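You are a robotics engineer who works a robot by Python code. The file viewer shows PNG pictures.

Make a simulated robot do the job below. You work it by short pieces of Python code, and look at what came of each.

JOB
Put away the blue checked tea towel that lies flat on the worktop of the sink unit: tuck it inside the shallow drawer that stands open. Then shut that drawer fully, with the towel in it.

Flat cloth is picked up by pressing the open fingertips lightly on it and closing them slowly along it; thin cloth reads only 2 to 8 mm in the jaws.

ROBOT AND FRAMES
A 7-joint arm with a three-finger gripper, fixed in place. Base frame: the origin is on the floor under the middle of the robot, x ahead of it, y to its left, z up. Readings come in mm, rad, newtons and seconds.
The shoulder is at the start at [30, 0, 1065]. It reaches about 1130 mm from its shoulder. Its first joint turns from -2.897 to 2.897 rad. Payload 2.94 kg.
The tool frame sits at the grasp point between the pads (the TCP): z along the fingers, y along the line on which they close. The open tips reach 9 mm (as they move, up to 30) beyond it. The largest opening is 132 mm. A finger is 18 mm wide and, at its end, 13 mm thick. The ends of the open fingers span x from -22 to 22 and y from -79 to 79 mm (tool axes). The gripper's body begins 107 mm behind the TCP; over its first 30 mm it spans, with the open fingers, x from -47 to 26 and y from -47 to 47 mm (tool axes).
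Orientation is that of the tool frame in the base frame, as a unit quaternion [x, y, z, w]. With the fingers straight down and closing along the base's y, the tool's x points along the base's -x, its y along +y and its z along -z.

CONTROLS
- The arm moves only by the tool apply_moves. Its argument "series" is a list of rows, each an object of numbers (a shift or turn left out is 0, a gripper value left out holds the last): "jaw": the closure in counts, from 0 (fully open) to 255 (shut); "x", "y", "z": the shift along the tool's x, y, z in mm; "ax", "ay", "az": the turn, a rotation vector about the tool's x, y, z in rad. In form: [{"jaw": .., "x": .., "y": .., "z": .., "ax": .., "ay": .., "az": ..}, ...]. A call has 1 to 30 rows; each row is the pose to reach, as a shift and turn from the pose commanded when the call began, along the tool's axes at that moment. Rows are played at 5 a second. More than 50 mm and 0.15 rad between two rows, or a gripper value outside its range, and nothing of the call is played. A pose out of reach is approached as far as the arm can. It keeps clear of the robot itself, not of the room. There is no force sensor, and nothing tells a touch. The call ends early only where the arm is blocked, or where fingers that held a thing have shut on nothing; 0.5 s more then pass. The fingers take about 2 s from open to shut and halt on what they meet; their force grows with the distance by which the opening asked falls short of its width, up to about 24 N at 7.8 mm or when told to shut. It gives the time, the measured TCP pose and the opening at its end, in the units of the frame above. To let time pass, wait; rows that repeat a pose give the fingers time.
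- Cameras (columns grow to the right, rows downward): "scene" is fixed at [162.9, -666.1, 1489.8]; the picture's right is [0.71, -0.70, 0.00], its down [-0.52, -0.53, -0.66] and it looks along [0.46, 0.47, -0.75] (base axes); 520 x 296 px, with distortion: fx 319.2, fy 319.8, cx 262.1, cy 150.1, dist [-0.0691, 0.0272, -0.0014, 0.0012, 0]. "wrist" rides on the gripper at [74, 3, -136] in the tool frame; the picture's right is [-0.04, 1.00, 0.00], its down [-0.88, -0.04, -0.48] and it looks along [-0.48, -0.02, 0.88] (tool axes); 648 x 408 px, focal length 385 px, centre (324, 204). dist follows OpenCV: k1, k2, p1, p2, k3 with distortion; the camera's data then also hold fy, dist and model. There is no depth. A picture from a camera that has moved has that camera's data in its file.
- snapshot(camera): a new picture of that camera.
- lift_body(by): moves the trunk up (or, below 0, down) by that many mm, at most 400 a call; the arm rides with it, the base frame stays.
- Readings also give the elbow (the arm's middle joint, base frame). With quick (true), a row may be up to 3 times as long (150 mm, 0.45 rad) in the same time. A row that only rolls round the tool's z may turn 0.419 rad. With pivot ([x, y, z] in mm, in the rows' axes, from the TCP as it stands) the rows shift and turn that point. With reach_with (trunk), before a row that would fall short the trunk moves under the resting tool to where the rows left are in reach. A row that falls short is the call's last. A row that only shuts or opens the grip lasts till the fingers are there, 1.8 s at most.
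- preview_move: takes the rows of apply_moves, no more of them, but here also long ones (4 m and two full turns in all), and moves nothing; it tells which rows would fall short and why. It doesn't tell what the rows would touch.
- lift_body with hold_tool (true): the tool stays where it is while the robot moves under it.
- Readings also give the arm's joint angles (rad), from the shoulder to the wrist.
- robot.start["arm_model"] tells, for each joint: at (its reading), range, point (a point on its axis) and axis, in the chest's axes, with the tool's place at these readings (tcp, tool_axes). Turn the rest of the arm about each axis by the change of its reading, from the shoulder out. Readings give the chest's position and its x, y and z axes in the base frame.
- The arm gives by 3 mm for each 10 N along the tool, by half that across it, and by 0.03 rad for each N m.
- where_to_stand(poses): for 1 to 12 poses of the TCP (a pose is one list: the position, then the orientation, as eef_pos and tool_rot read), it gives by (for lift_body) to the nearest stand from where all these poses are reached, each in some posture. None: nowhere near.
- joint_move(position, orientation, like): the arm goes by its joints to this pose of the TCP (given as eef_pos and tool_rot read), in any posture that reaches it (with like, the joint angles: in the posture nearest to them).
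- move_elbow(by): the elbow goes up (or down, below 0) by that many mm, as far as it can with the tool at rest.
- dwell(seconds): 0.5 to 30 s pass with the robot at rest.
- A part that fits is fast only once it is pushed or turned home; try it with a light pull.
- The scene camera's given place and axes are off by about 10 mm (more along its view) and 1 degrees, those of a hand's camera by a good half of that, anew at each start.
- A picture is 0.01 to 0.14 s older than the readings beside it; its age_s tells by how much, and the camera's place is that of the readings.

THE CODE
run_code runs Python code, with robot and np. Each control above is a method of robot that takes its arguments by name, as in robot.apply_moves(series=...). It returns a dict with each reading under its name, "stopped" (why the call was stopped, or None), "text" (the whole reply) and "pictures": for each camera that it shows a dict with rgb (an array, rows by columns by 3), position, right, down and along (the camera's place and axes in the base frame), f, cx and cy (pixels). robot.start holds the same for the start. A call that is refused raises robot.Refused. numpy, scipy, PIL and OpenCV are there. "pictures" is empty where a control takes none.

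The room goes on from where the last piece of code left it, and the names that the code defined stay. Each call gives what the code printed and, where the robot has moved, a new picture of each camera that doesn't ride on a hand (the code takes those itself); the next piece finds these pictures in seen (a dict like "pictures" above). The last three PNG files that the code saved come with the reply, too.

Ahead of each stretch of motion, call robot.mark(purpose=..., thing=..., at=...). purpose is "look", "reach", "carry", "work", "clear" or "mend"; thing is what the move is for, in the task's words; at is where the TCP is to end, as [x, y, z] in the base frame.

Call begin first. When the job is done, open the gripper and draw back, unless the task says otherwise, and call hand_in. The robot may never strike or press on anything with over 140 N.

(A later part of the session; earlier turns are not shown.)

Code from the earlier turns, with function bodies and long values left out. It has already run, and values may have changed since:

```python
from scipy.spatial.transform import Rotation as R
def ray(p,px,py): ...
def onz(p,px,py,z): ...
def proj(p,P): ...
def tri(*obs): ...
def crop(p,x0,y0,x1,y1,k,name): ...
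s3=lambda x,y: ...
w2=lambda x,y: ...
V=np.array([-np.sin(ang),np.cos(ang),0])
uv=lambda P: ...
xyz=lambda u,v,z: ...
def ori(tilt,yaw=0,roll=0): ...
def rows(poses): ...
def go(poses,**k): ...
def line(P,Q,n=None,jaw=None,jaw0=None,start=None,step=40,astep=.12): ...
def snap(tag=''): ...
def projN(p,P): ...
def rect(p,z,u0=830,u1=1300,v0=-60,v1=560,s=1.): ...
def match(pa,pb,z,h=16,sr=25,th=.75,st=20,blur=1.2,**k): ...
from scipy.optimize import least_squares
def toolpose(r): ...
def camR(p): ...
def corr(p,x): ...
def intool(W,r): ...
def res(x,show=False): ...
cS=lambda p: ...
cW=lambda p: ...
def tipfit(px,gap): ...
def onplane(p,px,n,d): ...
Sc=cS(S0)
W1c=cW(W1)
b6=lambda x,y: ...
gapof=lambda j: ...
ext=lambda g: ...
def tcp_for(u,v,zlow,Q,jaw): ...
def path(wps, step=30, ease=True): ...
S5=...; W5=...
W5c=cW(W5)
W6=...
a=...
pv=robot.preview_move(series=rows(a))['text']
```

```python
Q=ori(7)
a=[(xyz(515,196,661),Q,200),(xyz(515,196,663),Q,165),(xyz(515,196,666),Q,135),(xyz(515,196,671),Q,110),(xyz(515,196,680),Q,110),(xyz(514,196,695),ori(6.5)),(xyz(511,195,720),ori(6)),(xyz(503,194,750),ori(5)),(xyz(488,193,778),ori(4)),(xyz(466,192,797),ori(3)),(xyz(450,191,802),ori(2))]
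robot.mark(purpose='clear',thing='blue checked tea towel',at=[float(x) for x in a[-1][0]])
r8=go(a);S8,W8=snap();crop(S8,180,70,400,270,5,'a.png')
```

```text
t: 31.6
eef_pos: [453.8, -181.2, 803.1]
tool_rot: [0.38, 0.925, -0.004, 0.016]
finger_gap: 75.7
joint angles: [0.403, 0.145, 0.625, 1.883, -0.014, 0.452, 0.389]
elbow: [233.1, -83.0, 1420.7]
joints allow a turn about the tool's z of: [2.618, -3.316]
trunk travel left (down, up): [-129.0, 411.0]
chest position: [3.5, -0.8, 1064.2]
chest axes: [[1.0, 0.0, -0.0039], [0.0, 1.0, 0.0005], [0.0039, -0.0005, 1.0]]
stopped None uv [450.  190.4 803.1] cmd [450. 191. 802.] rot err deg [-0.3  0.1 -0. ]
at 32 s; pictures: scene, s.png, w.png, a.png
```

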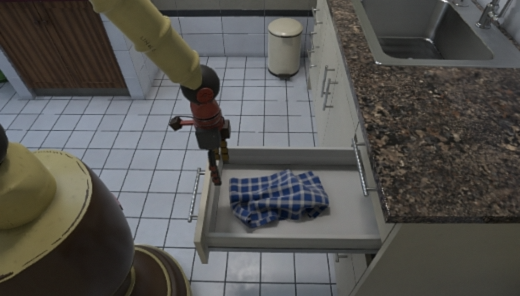

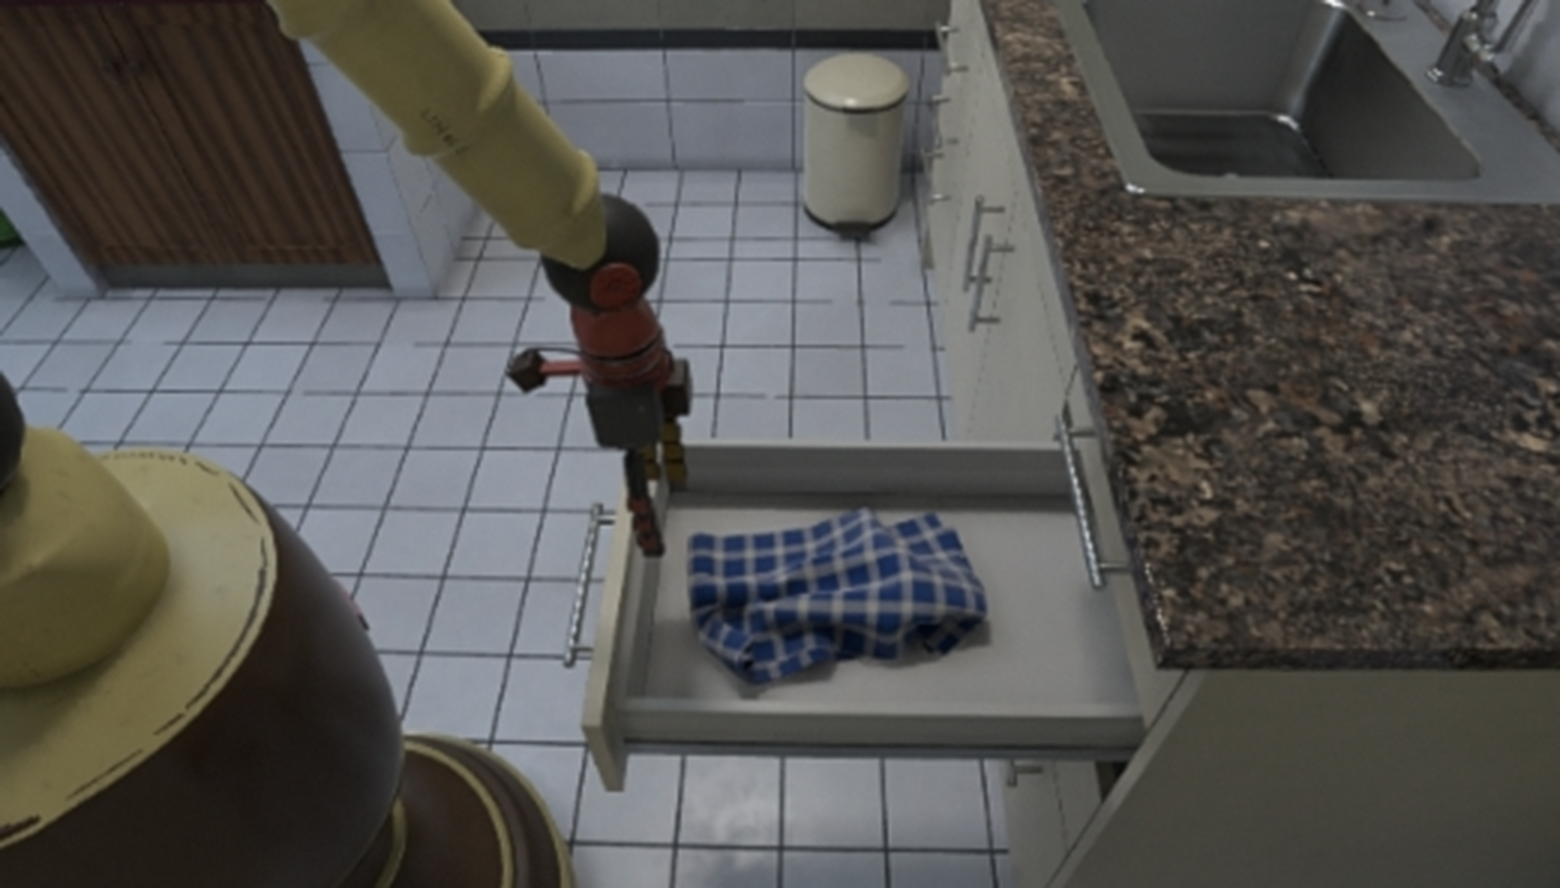

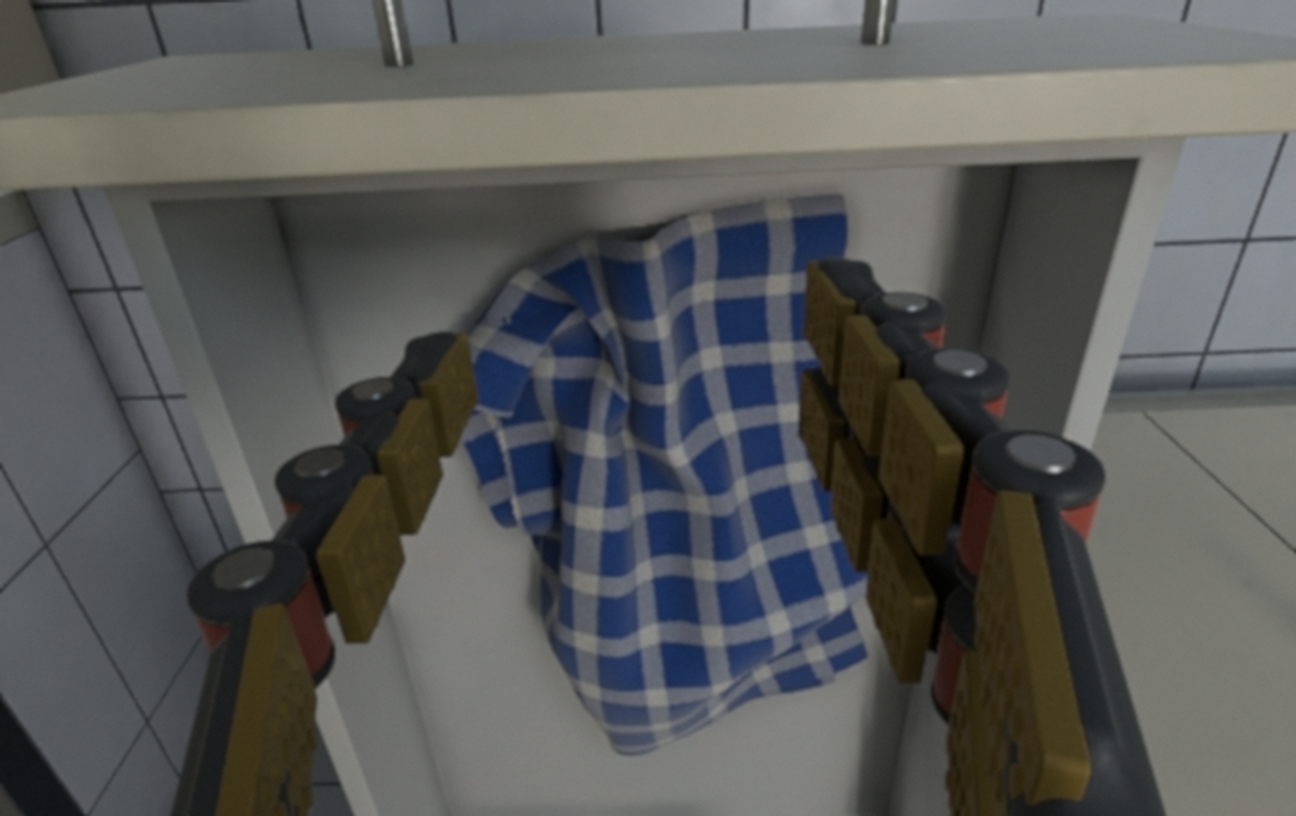

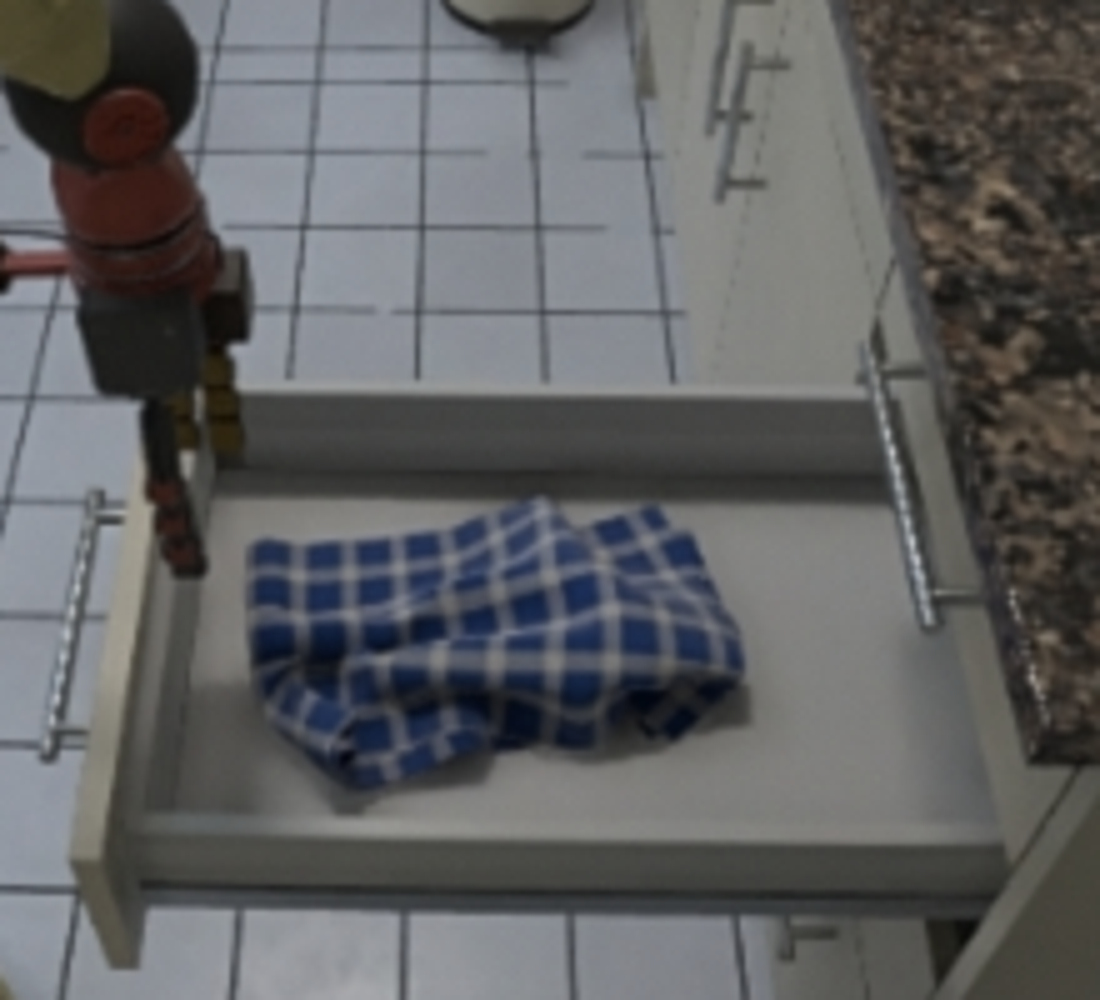

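```python
W8c=cW(W8);S8c=cS(S8)
c5=lambda x,y:(180+(x+.5)/5-.5,70+(y+.5)/5-.5)
for a in [(385,672),(438,662),(495,660),(547,660),(605,662),(660,663),(742,660),(610,600),(540,498),(660,507),(250,543),(355,728)]:
    best=[]
    for b in [(590,445),(583,518),(578,580),(580,642),(597,693),(620,752),(712,636),(720,680),(865,590),(866,657),(843,197),(510,413),(565,368)]:
        P,e=tri((S8c,*c5(*a)),(W8c,*w2(*b)));best.append((e[0],b,uv(P)))
    print(a,sorted(best,key=lambda x:x[0])[:1])
for n,a,b in [('inner near',(236,735),(152,202)),('inner far',(303,233),(1141,157)),('floor far',(318,322),(1015,168))]:
    P,e=tri((Sc,*b6(*a)),(W8c,*w2(*b)));print(n,uv(P),e)
print('panel outer top',[uv(onz(W8c,*w2(*p),728)) for p in [(30,118),(650,92),(1280,64)]])
print('posts',[uv(onplane(W8c,w2(*p),V,v)) for p,v in [((398,62),109),((876,40),269)]])
print('panel low',[uv(onplane(W8c,w2(*p),V,v)) for p,v in [((170,57),-6),((1130,15),384)]])
W6c=cW(W6)
for n,a,b in [('upper front low far corner',(597,450),(993,407)),('handle far',(413,472),(864,434))]:
    P,e=tri((W1c,*w2(*a)),(W6c,*w2(*b)));print(n,uv(P),e)
# arm model
am=robot.start['arm_model'];CH=np.array(robot.start['chest position']);CA=np.array(robot.start['chest axes'])
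def fk(q):
    p=np.array(am['tcp'],float);M=R.from_matrix(np.array(am['tool_axes']).T)
    for i in range(6,-1,-1):
        r=R.from_rotvec(np.array(am['axis'][i])*(q[i]-am['at'][i]));o=np.array(am['point'][i]);p=o+r.apply(p-o);M=r*M
    return CH+CA.T@p,R.from_matrix(CA.T)*M
def ik(P,Q,q0):
    f=lambda q:np.r_[fk(q)[0]-P,300*(Q.inv()*fk(q)[1]).as_rotvec(),2*(q-q0)]
    return least_squares(f,q0).x
q=np.array(r8['joint angles'])
wp=[(xyz(380,185,795),ori(0)),(xyz(320,180,750),ori(-1)),(xyz(312,180,665),ori(-2)),(xyz(450,180,665),ori(3)),(xyz(600,180,665),ori(11)),(xyz(720,180,665),ori(18)),(xyz(805,180,660),ori(22))]
for P,Q in wp:
    q=ik(P,Q,q);print(uv(P),[round(float(x),2) for x in q])
print(robot.preview_move(series=rows(wp))['text'])
```

```text
(385, 672) [(0.0, (843, 197), array([541. , 344.8, 339.9]))]
(438, 662) [(3.3, (583, 518), array([585.7, 157. , 661.8]))]
(495, 660) [(1.5, (578, 580), array([618.6, 153.5, 667.9]))]
(547, 660) [(3.1, (580, 642), array([649.9, 151.1, 674.9]))]
(605, 662) [(5.9, (597, 693), array([685.8, 154.4, 672.8]))]
(660, 663) [(2.2, (597, 693), array([716.8, 157.1, 654.9]))]
(742, 660) [(0.6, (620, 752), array([769.2, 164.6, 651.8]))]
(610, 600) [(0.9, (712, 636), array([693.6, 218.6, 636.1]))]
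(540, 498) [(2.4, (865, 590), array([651.3, 293.5, 647.3]))]
(660, 507) [(2.4, (866, 657), array([735.7, 310.6, 616.7]))]
(250, 543) [(2.1, (843, 197), array([458.9, 271.5, 621.5]))]
(355, 728) [(6.5, (510, 413), array([539.2, 125.3, 640.7]))]
inner near [429.6  37.9 692.7] [3.4, 3.4]
inner far [428.2 337.7 699. ] [3.6, 3.6]
floor far [437.6 317.4 653.5] [9.1, 9.1]
panel outer top [array([401.6,  39. , 728. ]), array([401.8, 195.1, 728. ]), array([401.6, 351.5, 728. ])]
posts [array([401.2, 109. , 642.2]), array([399., 269., 661.])]
panel low [array([402.2,  -6. , 575.4]), array([400.2, 384. , 600.3])]
upper front low far corner [871.6 385.9 730.2] [0.3, 0.3]
handle far [831.3 289.4 804.1] [0.1, 0.1]
[380. 185. 795.] [0.35, 0.07, 0.67, 2.01, -0.0, 0.4, 0.43]
[320. 180. 750.] [0.3, 0.06, 0.76, 2.09, 0.03, 0.25, 0.45]
[312. 180. 665.] [0.29, 0.21, 0.93, 1.93, 0.15, 0.11, 0.34]
[450. 180. 665.] [0.41, 0.34, 0.85, 1.69, -0.09, 0.21, 0.45]
[600. 180. 665.] [0.49, 0.52, 0.77, 1.42, -0.21, 0.26, 0.49]
[720. 180. 665.] [0.53, 0.7, 0.67, 1.18, -0.27, 0.29, 0.5]
[805. 180. 660.] [0.55, 0.89, 0.56, 0.99, -0.25, 0.35, 0.45]
every row is in reach
at 32 s; pictures: scene
```

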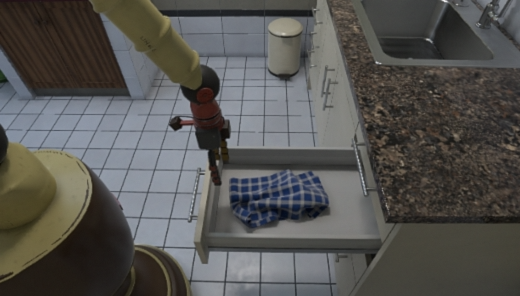

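```python
rad=[]
for p in [(275,520),(340,590),(385,660),(402,730),(368,620)]:
    o,v=ray(Sc,*s3(*p));t=-(o[:2]@v[:2])/(v[:2]@v[:2]);P=o+t*v;rad.append(np.hypot(*P[:2]));print('body radius',rad[-1].round(),'z',P[2].round())
a=path([(xyz(385,184,797),ori(0)),(xyz(326,177,755),ori(-2)),(xyz(316,175,668),ori(-3))],step=28)
a=[(p,q,215) for p,q in a]
print([uv(p[0]) for p in a])
pv=robot.preview_move(series=rows(a))['text'];print(pv)
if 'every row' in pv and max(rad)<255:
    robot.mark(purpose='reach',thing='shallow drawer',at=[float(x) for x in a[-1][0]])
    r9=go(a);S9,W9=snap()
```

```text
body radius 176.0 z 838.0
body radius 189.0 z 720.0
body radius 189.0 z 585.0
body radius 163.0 z 441.0
body radius 196.0 z 661.0
[array([441.3, 190.1, 802.2]), array([424. , 188.3, 802.3]), array([399.4, 185.6, 800.2]), array([375.1, 182.9, 793.7]), array([352.2, 180.2, 781.8]), array([333.4, 177.9, 765.2]), array([321. , 176.3, 744.8]), array([315.5, 175.5, 721.3]), array([314.5, 175.1, 695.9]), array([315.4, 175. , 677.3]), array([316., 175., 668.])]
every row is in reach
t: 34.2
eef_pos: [347.5, -98.7, 669.6]
tool_rot: [0.38, 0.924, 0.009, -0.024]
finger_gap: 20.7
joint angles: [0.321, 0.216, 0.887, 1.958, 0.175, 0.126, 0.288]
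elbow: [283.6, -83.9, 1348.0]
joints allow a turn about the tool's z of: [5.411, -3.316]
trunk travel left (down, up): [-129.0, 411.0]
chest position: [4.9, -0.5, 1065.2]
chest axes: [[1.0, 0.0, -0.0037], [0.0, 1.0, 0.0002], [0.0037, -0.0002, 1.0]]
stopped None uv [316.4 174.3 669.6] cmd [316. 175. 668.] rot err deg [ 0.1 -0.1  0. ]
at 34 s; pictures: scene, s.png, w.png
```

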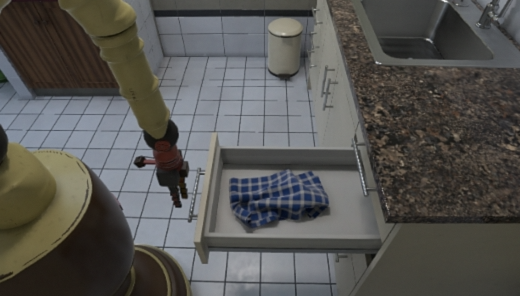

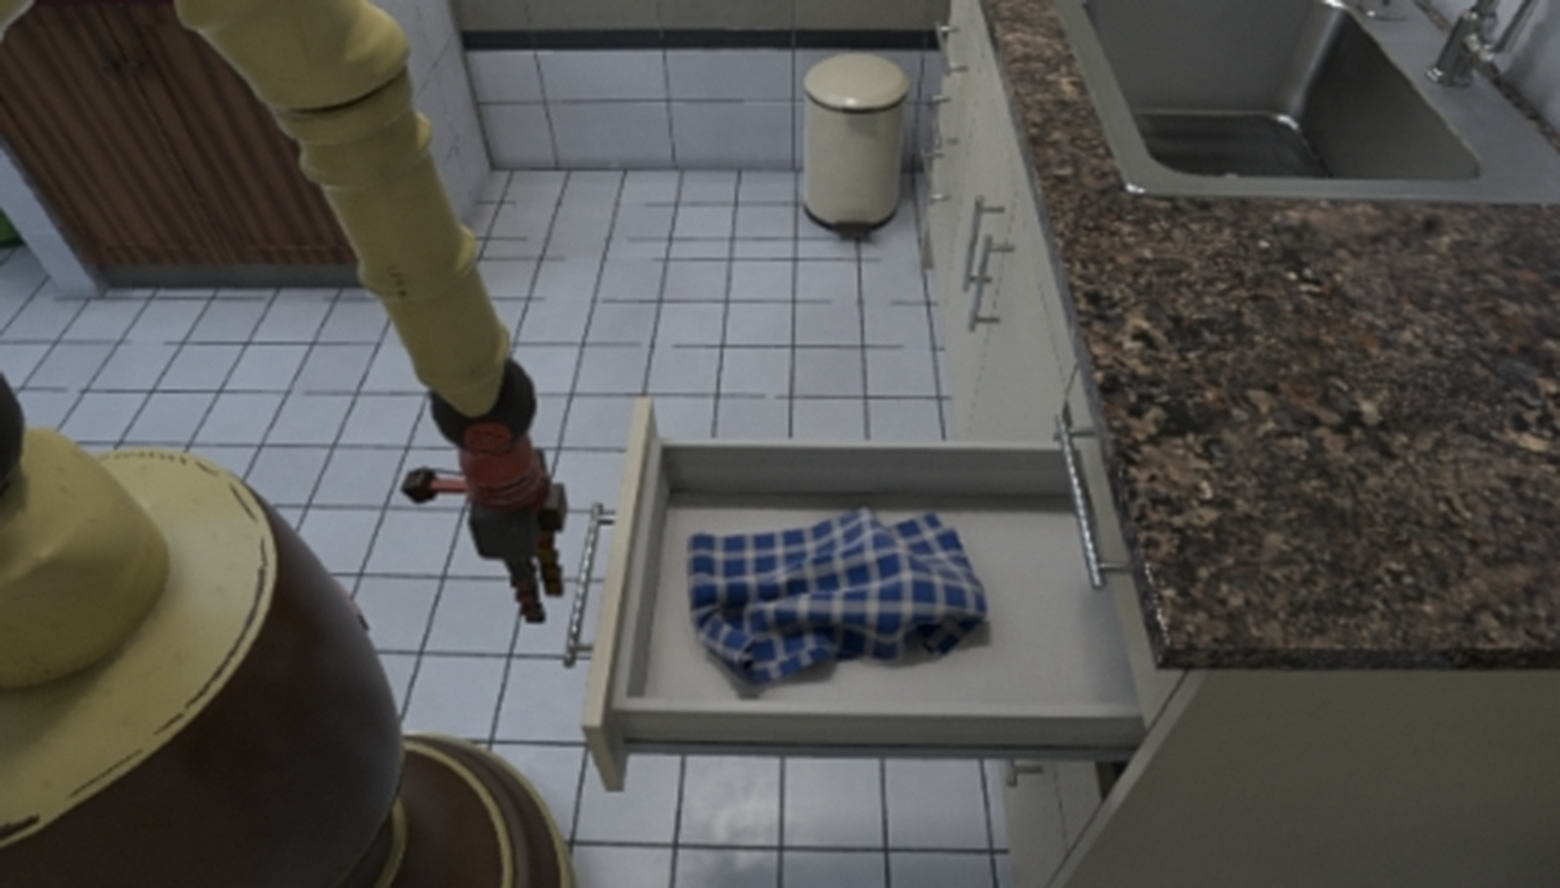

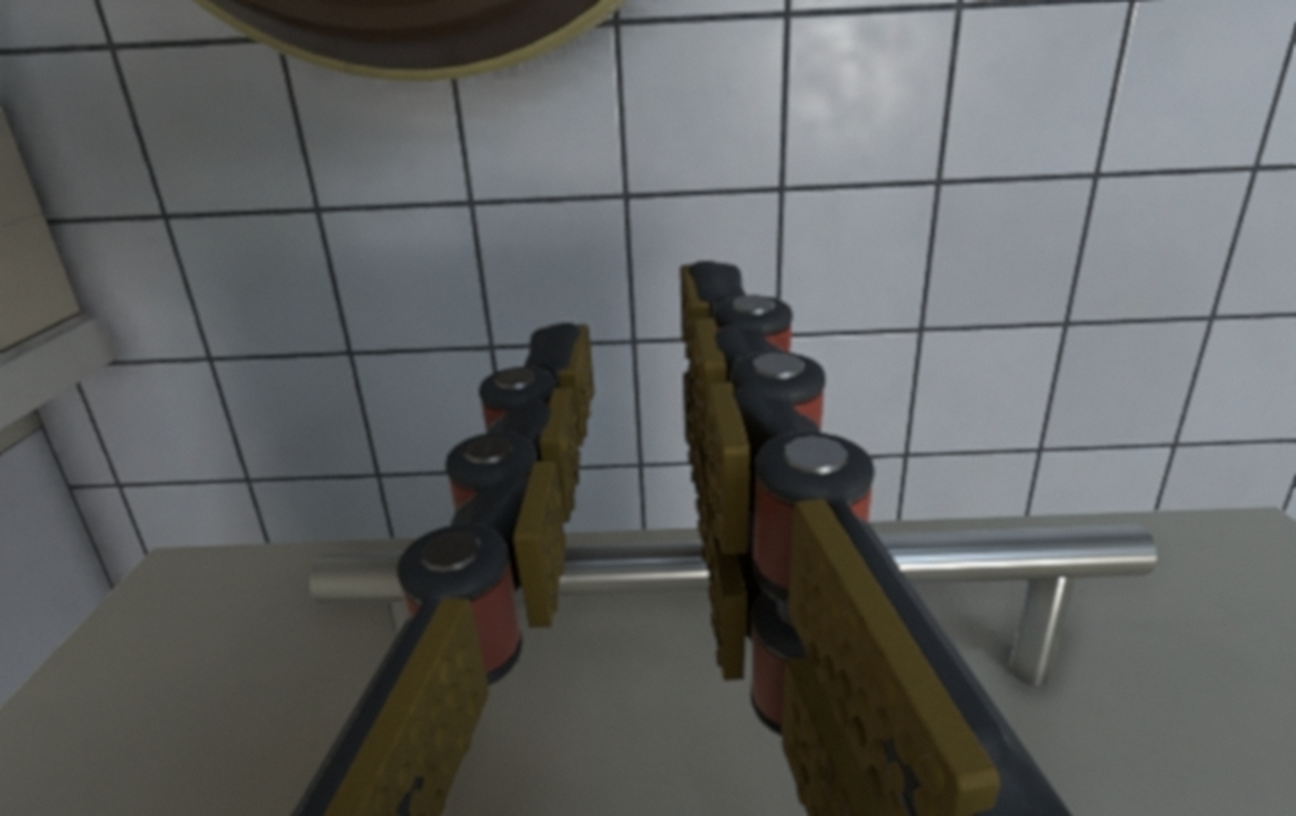

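```python
W9c=cW(W9)
for n,a,b in [('near',(117,668),(312,578)),('far',(176,350),(1152,550))]:
    P,e=tri((Sc,*b6(*a)),(W9c,*w2(*b)));print(n,uv(P),e)
P,e=tri((W8c,*w2(876,41)),(W9c,*w2(1028,668)));print('post foot',uv(P),e)
P,e=tri((W8c,*w2(170,57)),(W9c,*w2(150,550)));print('panel corner',uv(P),e)
P,e=tri((W8c,*w2(1130,15)),(W9c,*w2(1277,508)));print('panel corner',uv(P),e)
for z in (650,655,660,665):print(z,uv(onz(W9c,*w2(312,578),z)),uv(onz(W9c,*w2(1152,550),z)))
print('floor dir',uv(onz(W9c,*w2(165,215),0)),uv(onz(W9c,*w2(1256,169),0)))
for n,a,b in [('upper handle near',(21,449),(444,452)),('upper front near low corner',None,(318,434))]:
    if a: P,e=tri((W1c,*w2(*a)),(W6c,*w2(*b)));print(n,uv(P),e)
    else: print(n,uv(onz(W6c,*w2(*b),730.2)))
```

```text
near [359.3  91.4 656.3] [3.3, 3.3]
far [357.8 286.6 659.4] [3.7, 3.7]
post foot [399.7 271.3 654.8] [0.5, 0.5]
panel corner [401.3   0.2 586.7] [0.0, 0.0]
panel corner [402.7 392.8 581.2] [2.0, 2.0]
650 [367.   89.7 650. ] [366.8 298.6 650. ]
655 [363.2  92.5 655. ] [362.9 294.7 655. ]
660 [359.3  95.4 660. ] [359.1 290.8 660. ]
665 [355.5  98.3 665. ] [355.3 287.  665. ]
floor dir [ 394.9 -327.3    0. ] [392.5 789.4   0. ]
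upper handle near [833.7  92.1 803.1] [0.3, 0.3]
upper front near low corner [872.8  -4.  730.2]
at 34 s; pictures: none, as the robot has not moved
```

```python
def pushpose(ub):
    Q=ori(np.interp(ub,[345,470,620,740,820],[-3,3,11,19,23]))
    return (xyz(ub,175,656)-Q.apply([-28,0,10]),Q)
us=[352,360,370,385]+list(np.linspace(407,785,17))+[802,813,820]
a=[pushpose(u) for u in us]
pv=robot.preview_move(series=rows(a))['text'];print(pv)
if 'every row' in pv:
    robot.mark(purpose='work',thing='shallow drawer',at=[float(x) for x in pushpose(835)[0]])
    r10=go(a);S10,W10=snap();crop(S10,290,110,410,280,6,'a.png')
```

```text
every row is in reach
t: 39.5
eef_pos: [686.5, -432.5, 655.8]
tool_rot: [0.373, 0.906, -0.075, 0.183]
finger_gap: 20.7
joint angles: [0.555, 0.84, 0.574, 1.073, -0.312, 0.274, 0.51]
elbow: [366.0, -208.0, 1211.5]
joints allow a turn about the tool's z of: [2.618, -3.665]
trunk travel left (down, up): [-129.0, 411.0]
chest position: [6.4, -1.8, 1063.8]
chest axes: [[1.0, -0.0001, -0.0056], [0.0001, 1.0, 0.0022], [0.0056, -0.0022, 1.0]]
stopped None uv [792.2 175.5 655.8] cmd [790.3 175.  654.3] rot err deg [-0.   0.2  0.1]
at 40 s; pictures: scene, s.png, w.png, a.png
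```

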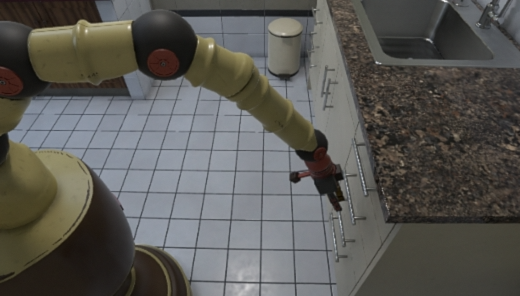

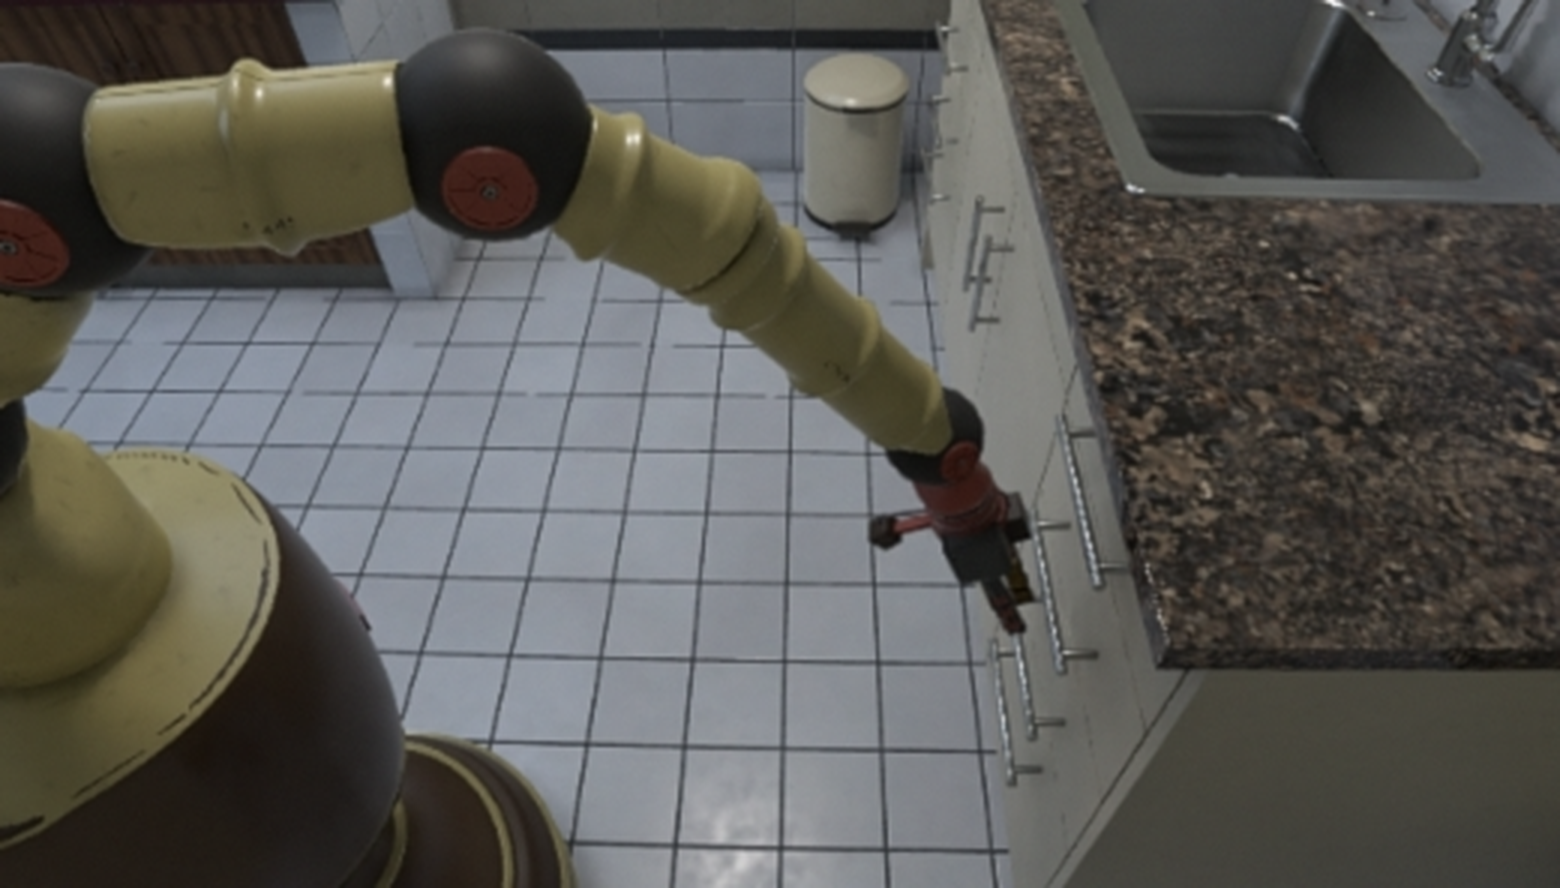

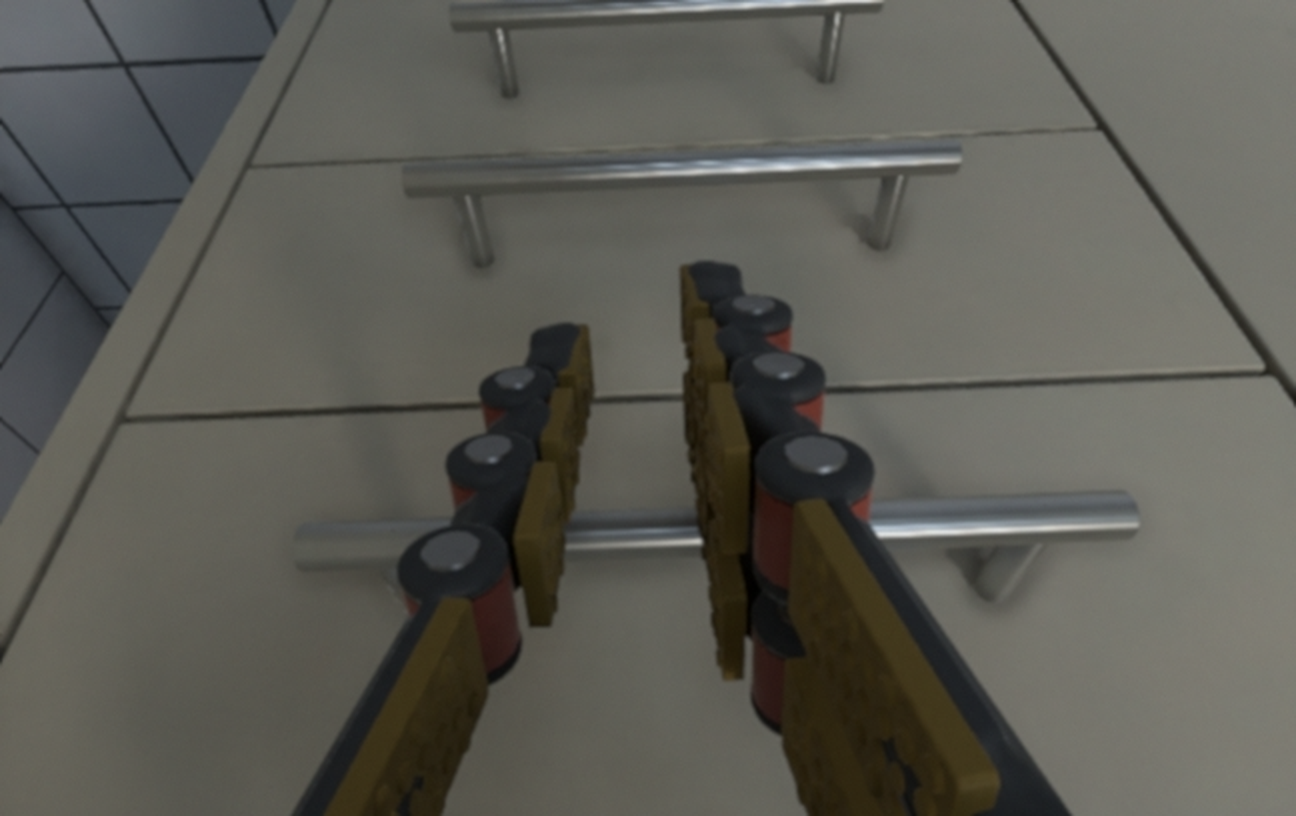

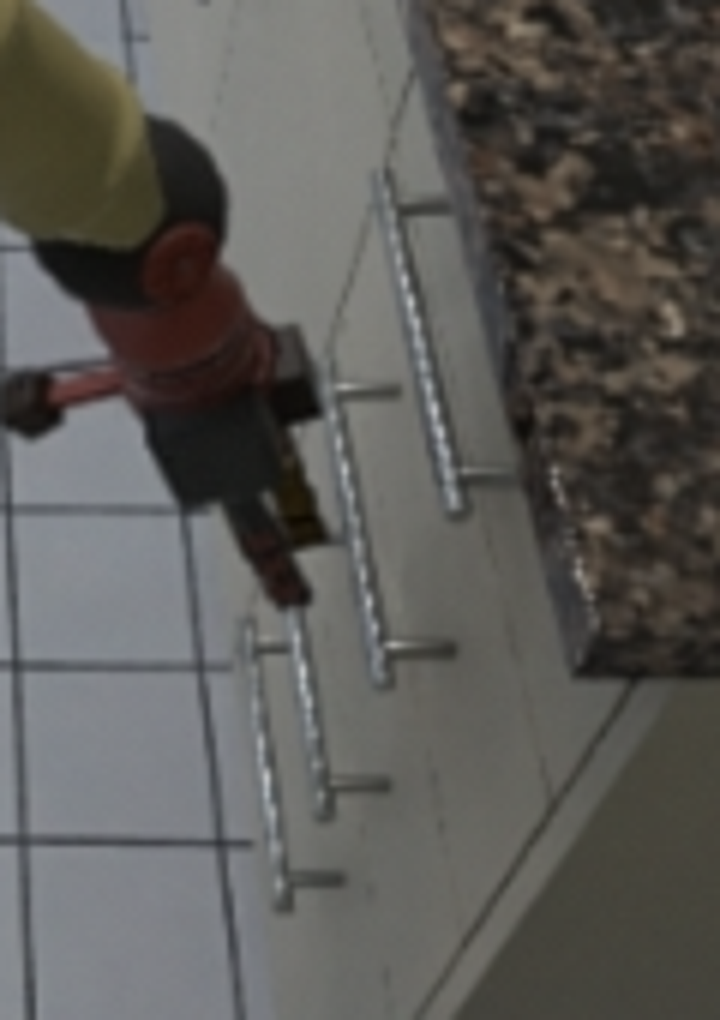

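```python
a=path([(xyz(740,177,675),ori(21)),(xyz(660,182,760),ori(18))],step=35)
a=[(p,q,None if i==0 else 0) for i,(p,q) in enumerate(a)]
robot.mark(purpose='clear',thing='shallow drawer',at=[float(x) for x in a[-1][0]])
r11=go(a);S11,W11=snap()
k6=lambda x,y:(290+(x+.5)/6-.5,110+(y+.5)/6-.5)
print([uv(onplane(Sc,k6(*p),V,91)) for p in [(456,515),(381,685),(323,817),(281,908)]])
```

```text
t: 41.4
eef_pos: [596.9, -336.2, 760.7]
tool_rot: [0.374, 0.914, -0.057, 0.146]
finger_gap: 128.1
joint angles: [0.504, 0.415, 0.668, 1.464, -0.264, 0.295, 0.513]
elbow: [297.4, -150.3, 1340.4]
joints allow a turn about the tool's z of: [2.443, -3.665]
trunk travel left (down, up): [-129.0, 411.0]
chest position: [4.8, -1.5, 1063.1]
chest axes: [[1.0, 0.0, -0.0045], [0.0, 1.0, 0.0013], [0.0045, -0.0013, 1.0]]
stopped None uv [660.8 180.9 760.7] cmd [660. 182. 760.] rot err deg [-0.3 -0.  -0.1]
[array([834.1,  91. , 798.2]), array([834.2,  91. , 648.8]), array([834.7,  91. , 499.8]), array([834.1,  91. , 373.1])]
at 41 s; pictures: scene, s.png, w.png
```

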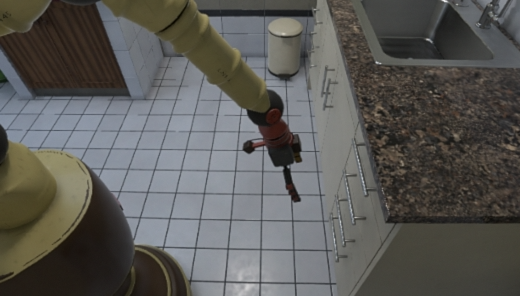

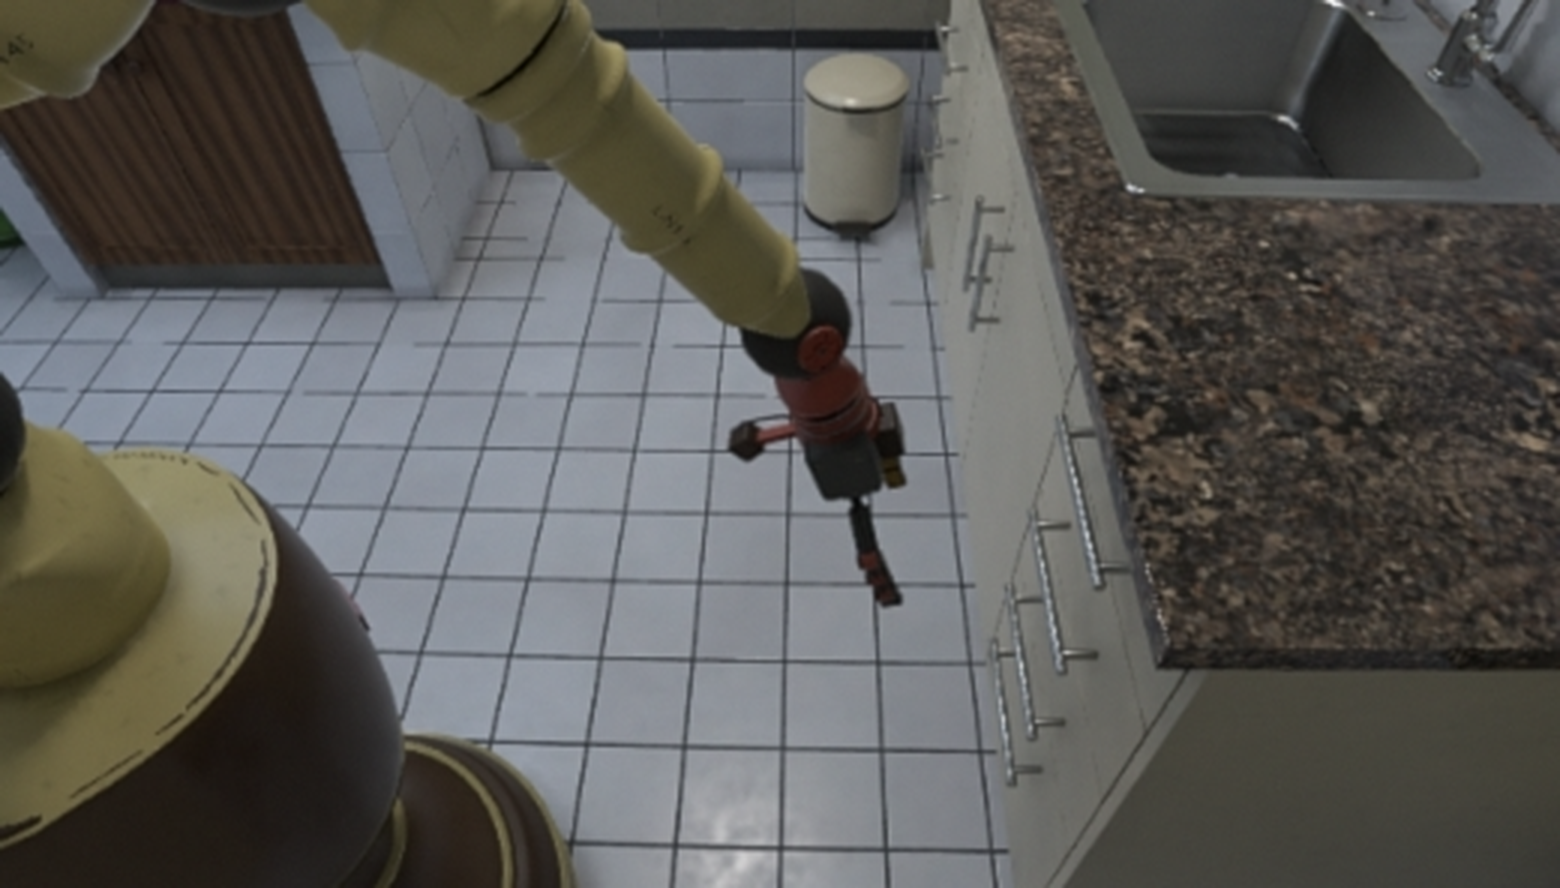

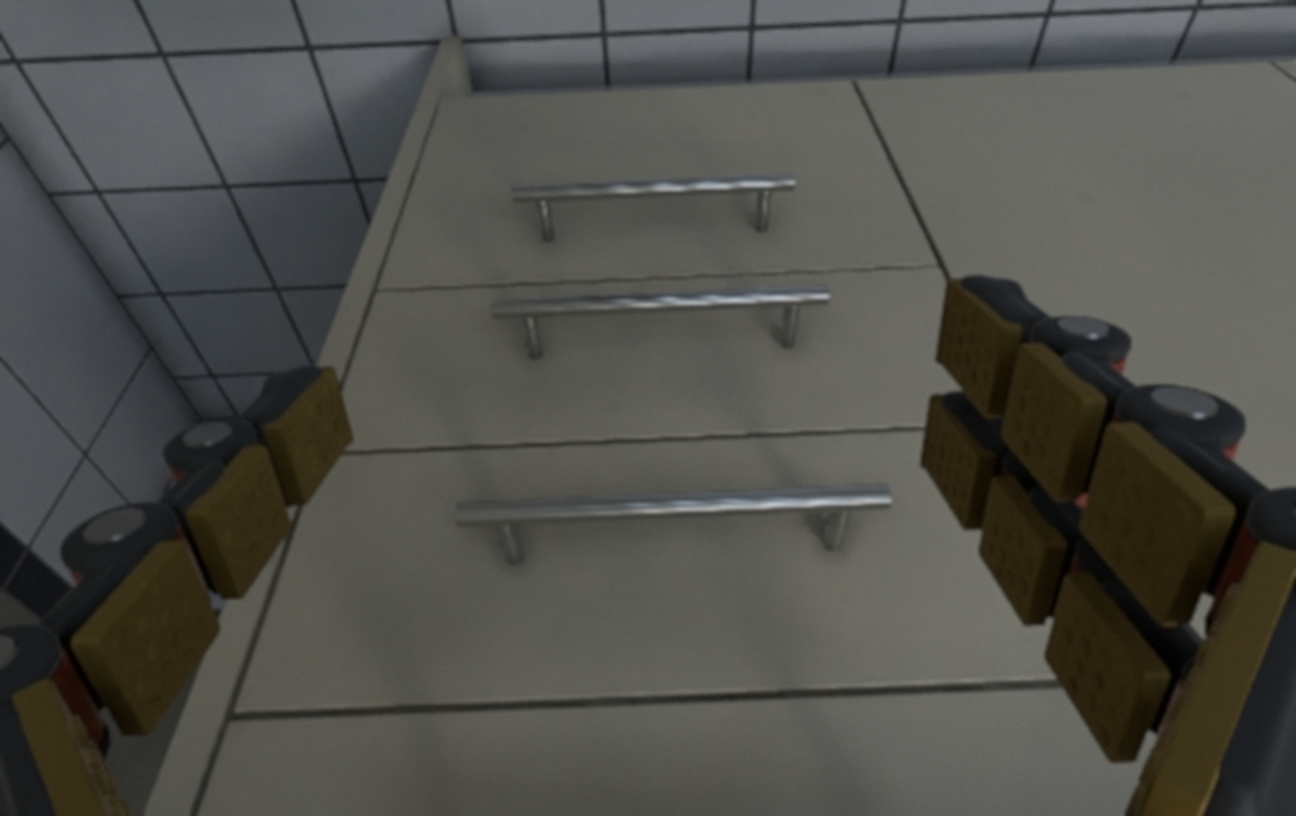

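Request:
hand_in()

```text
Handed in.
```

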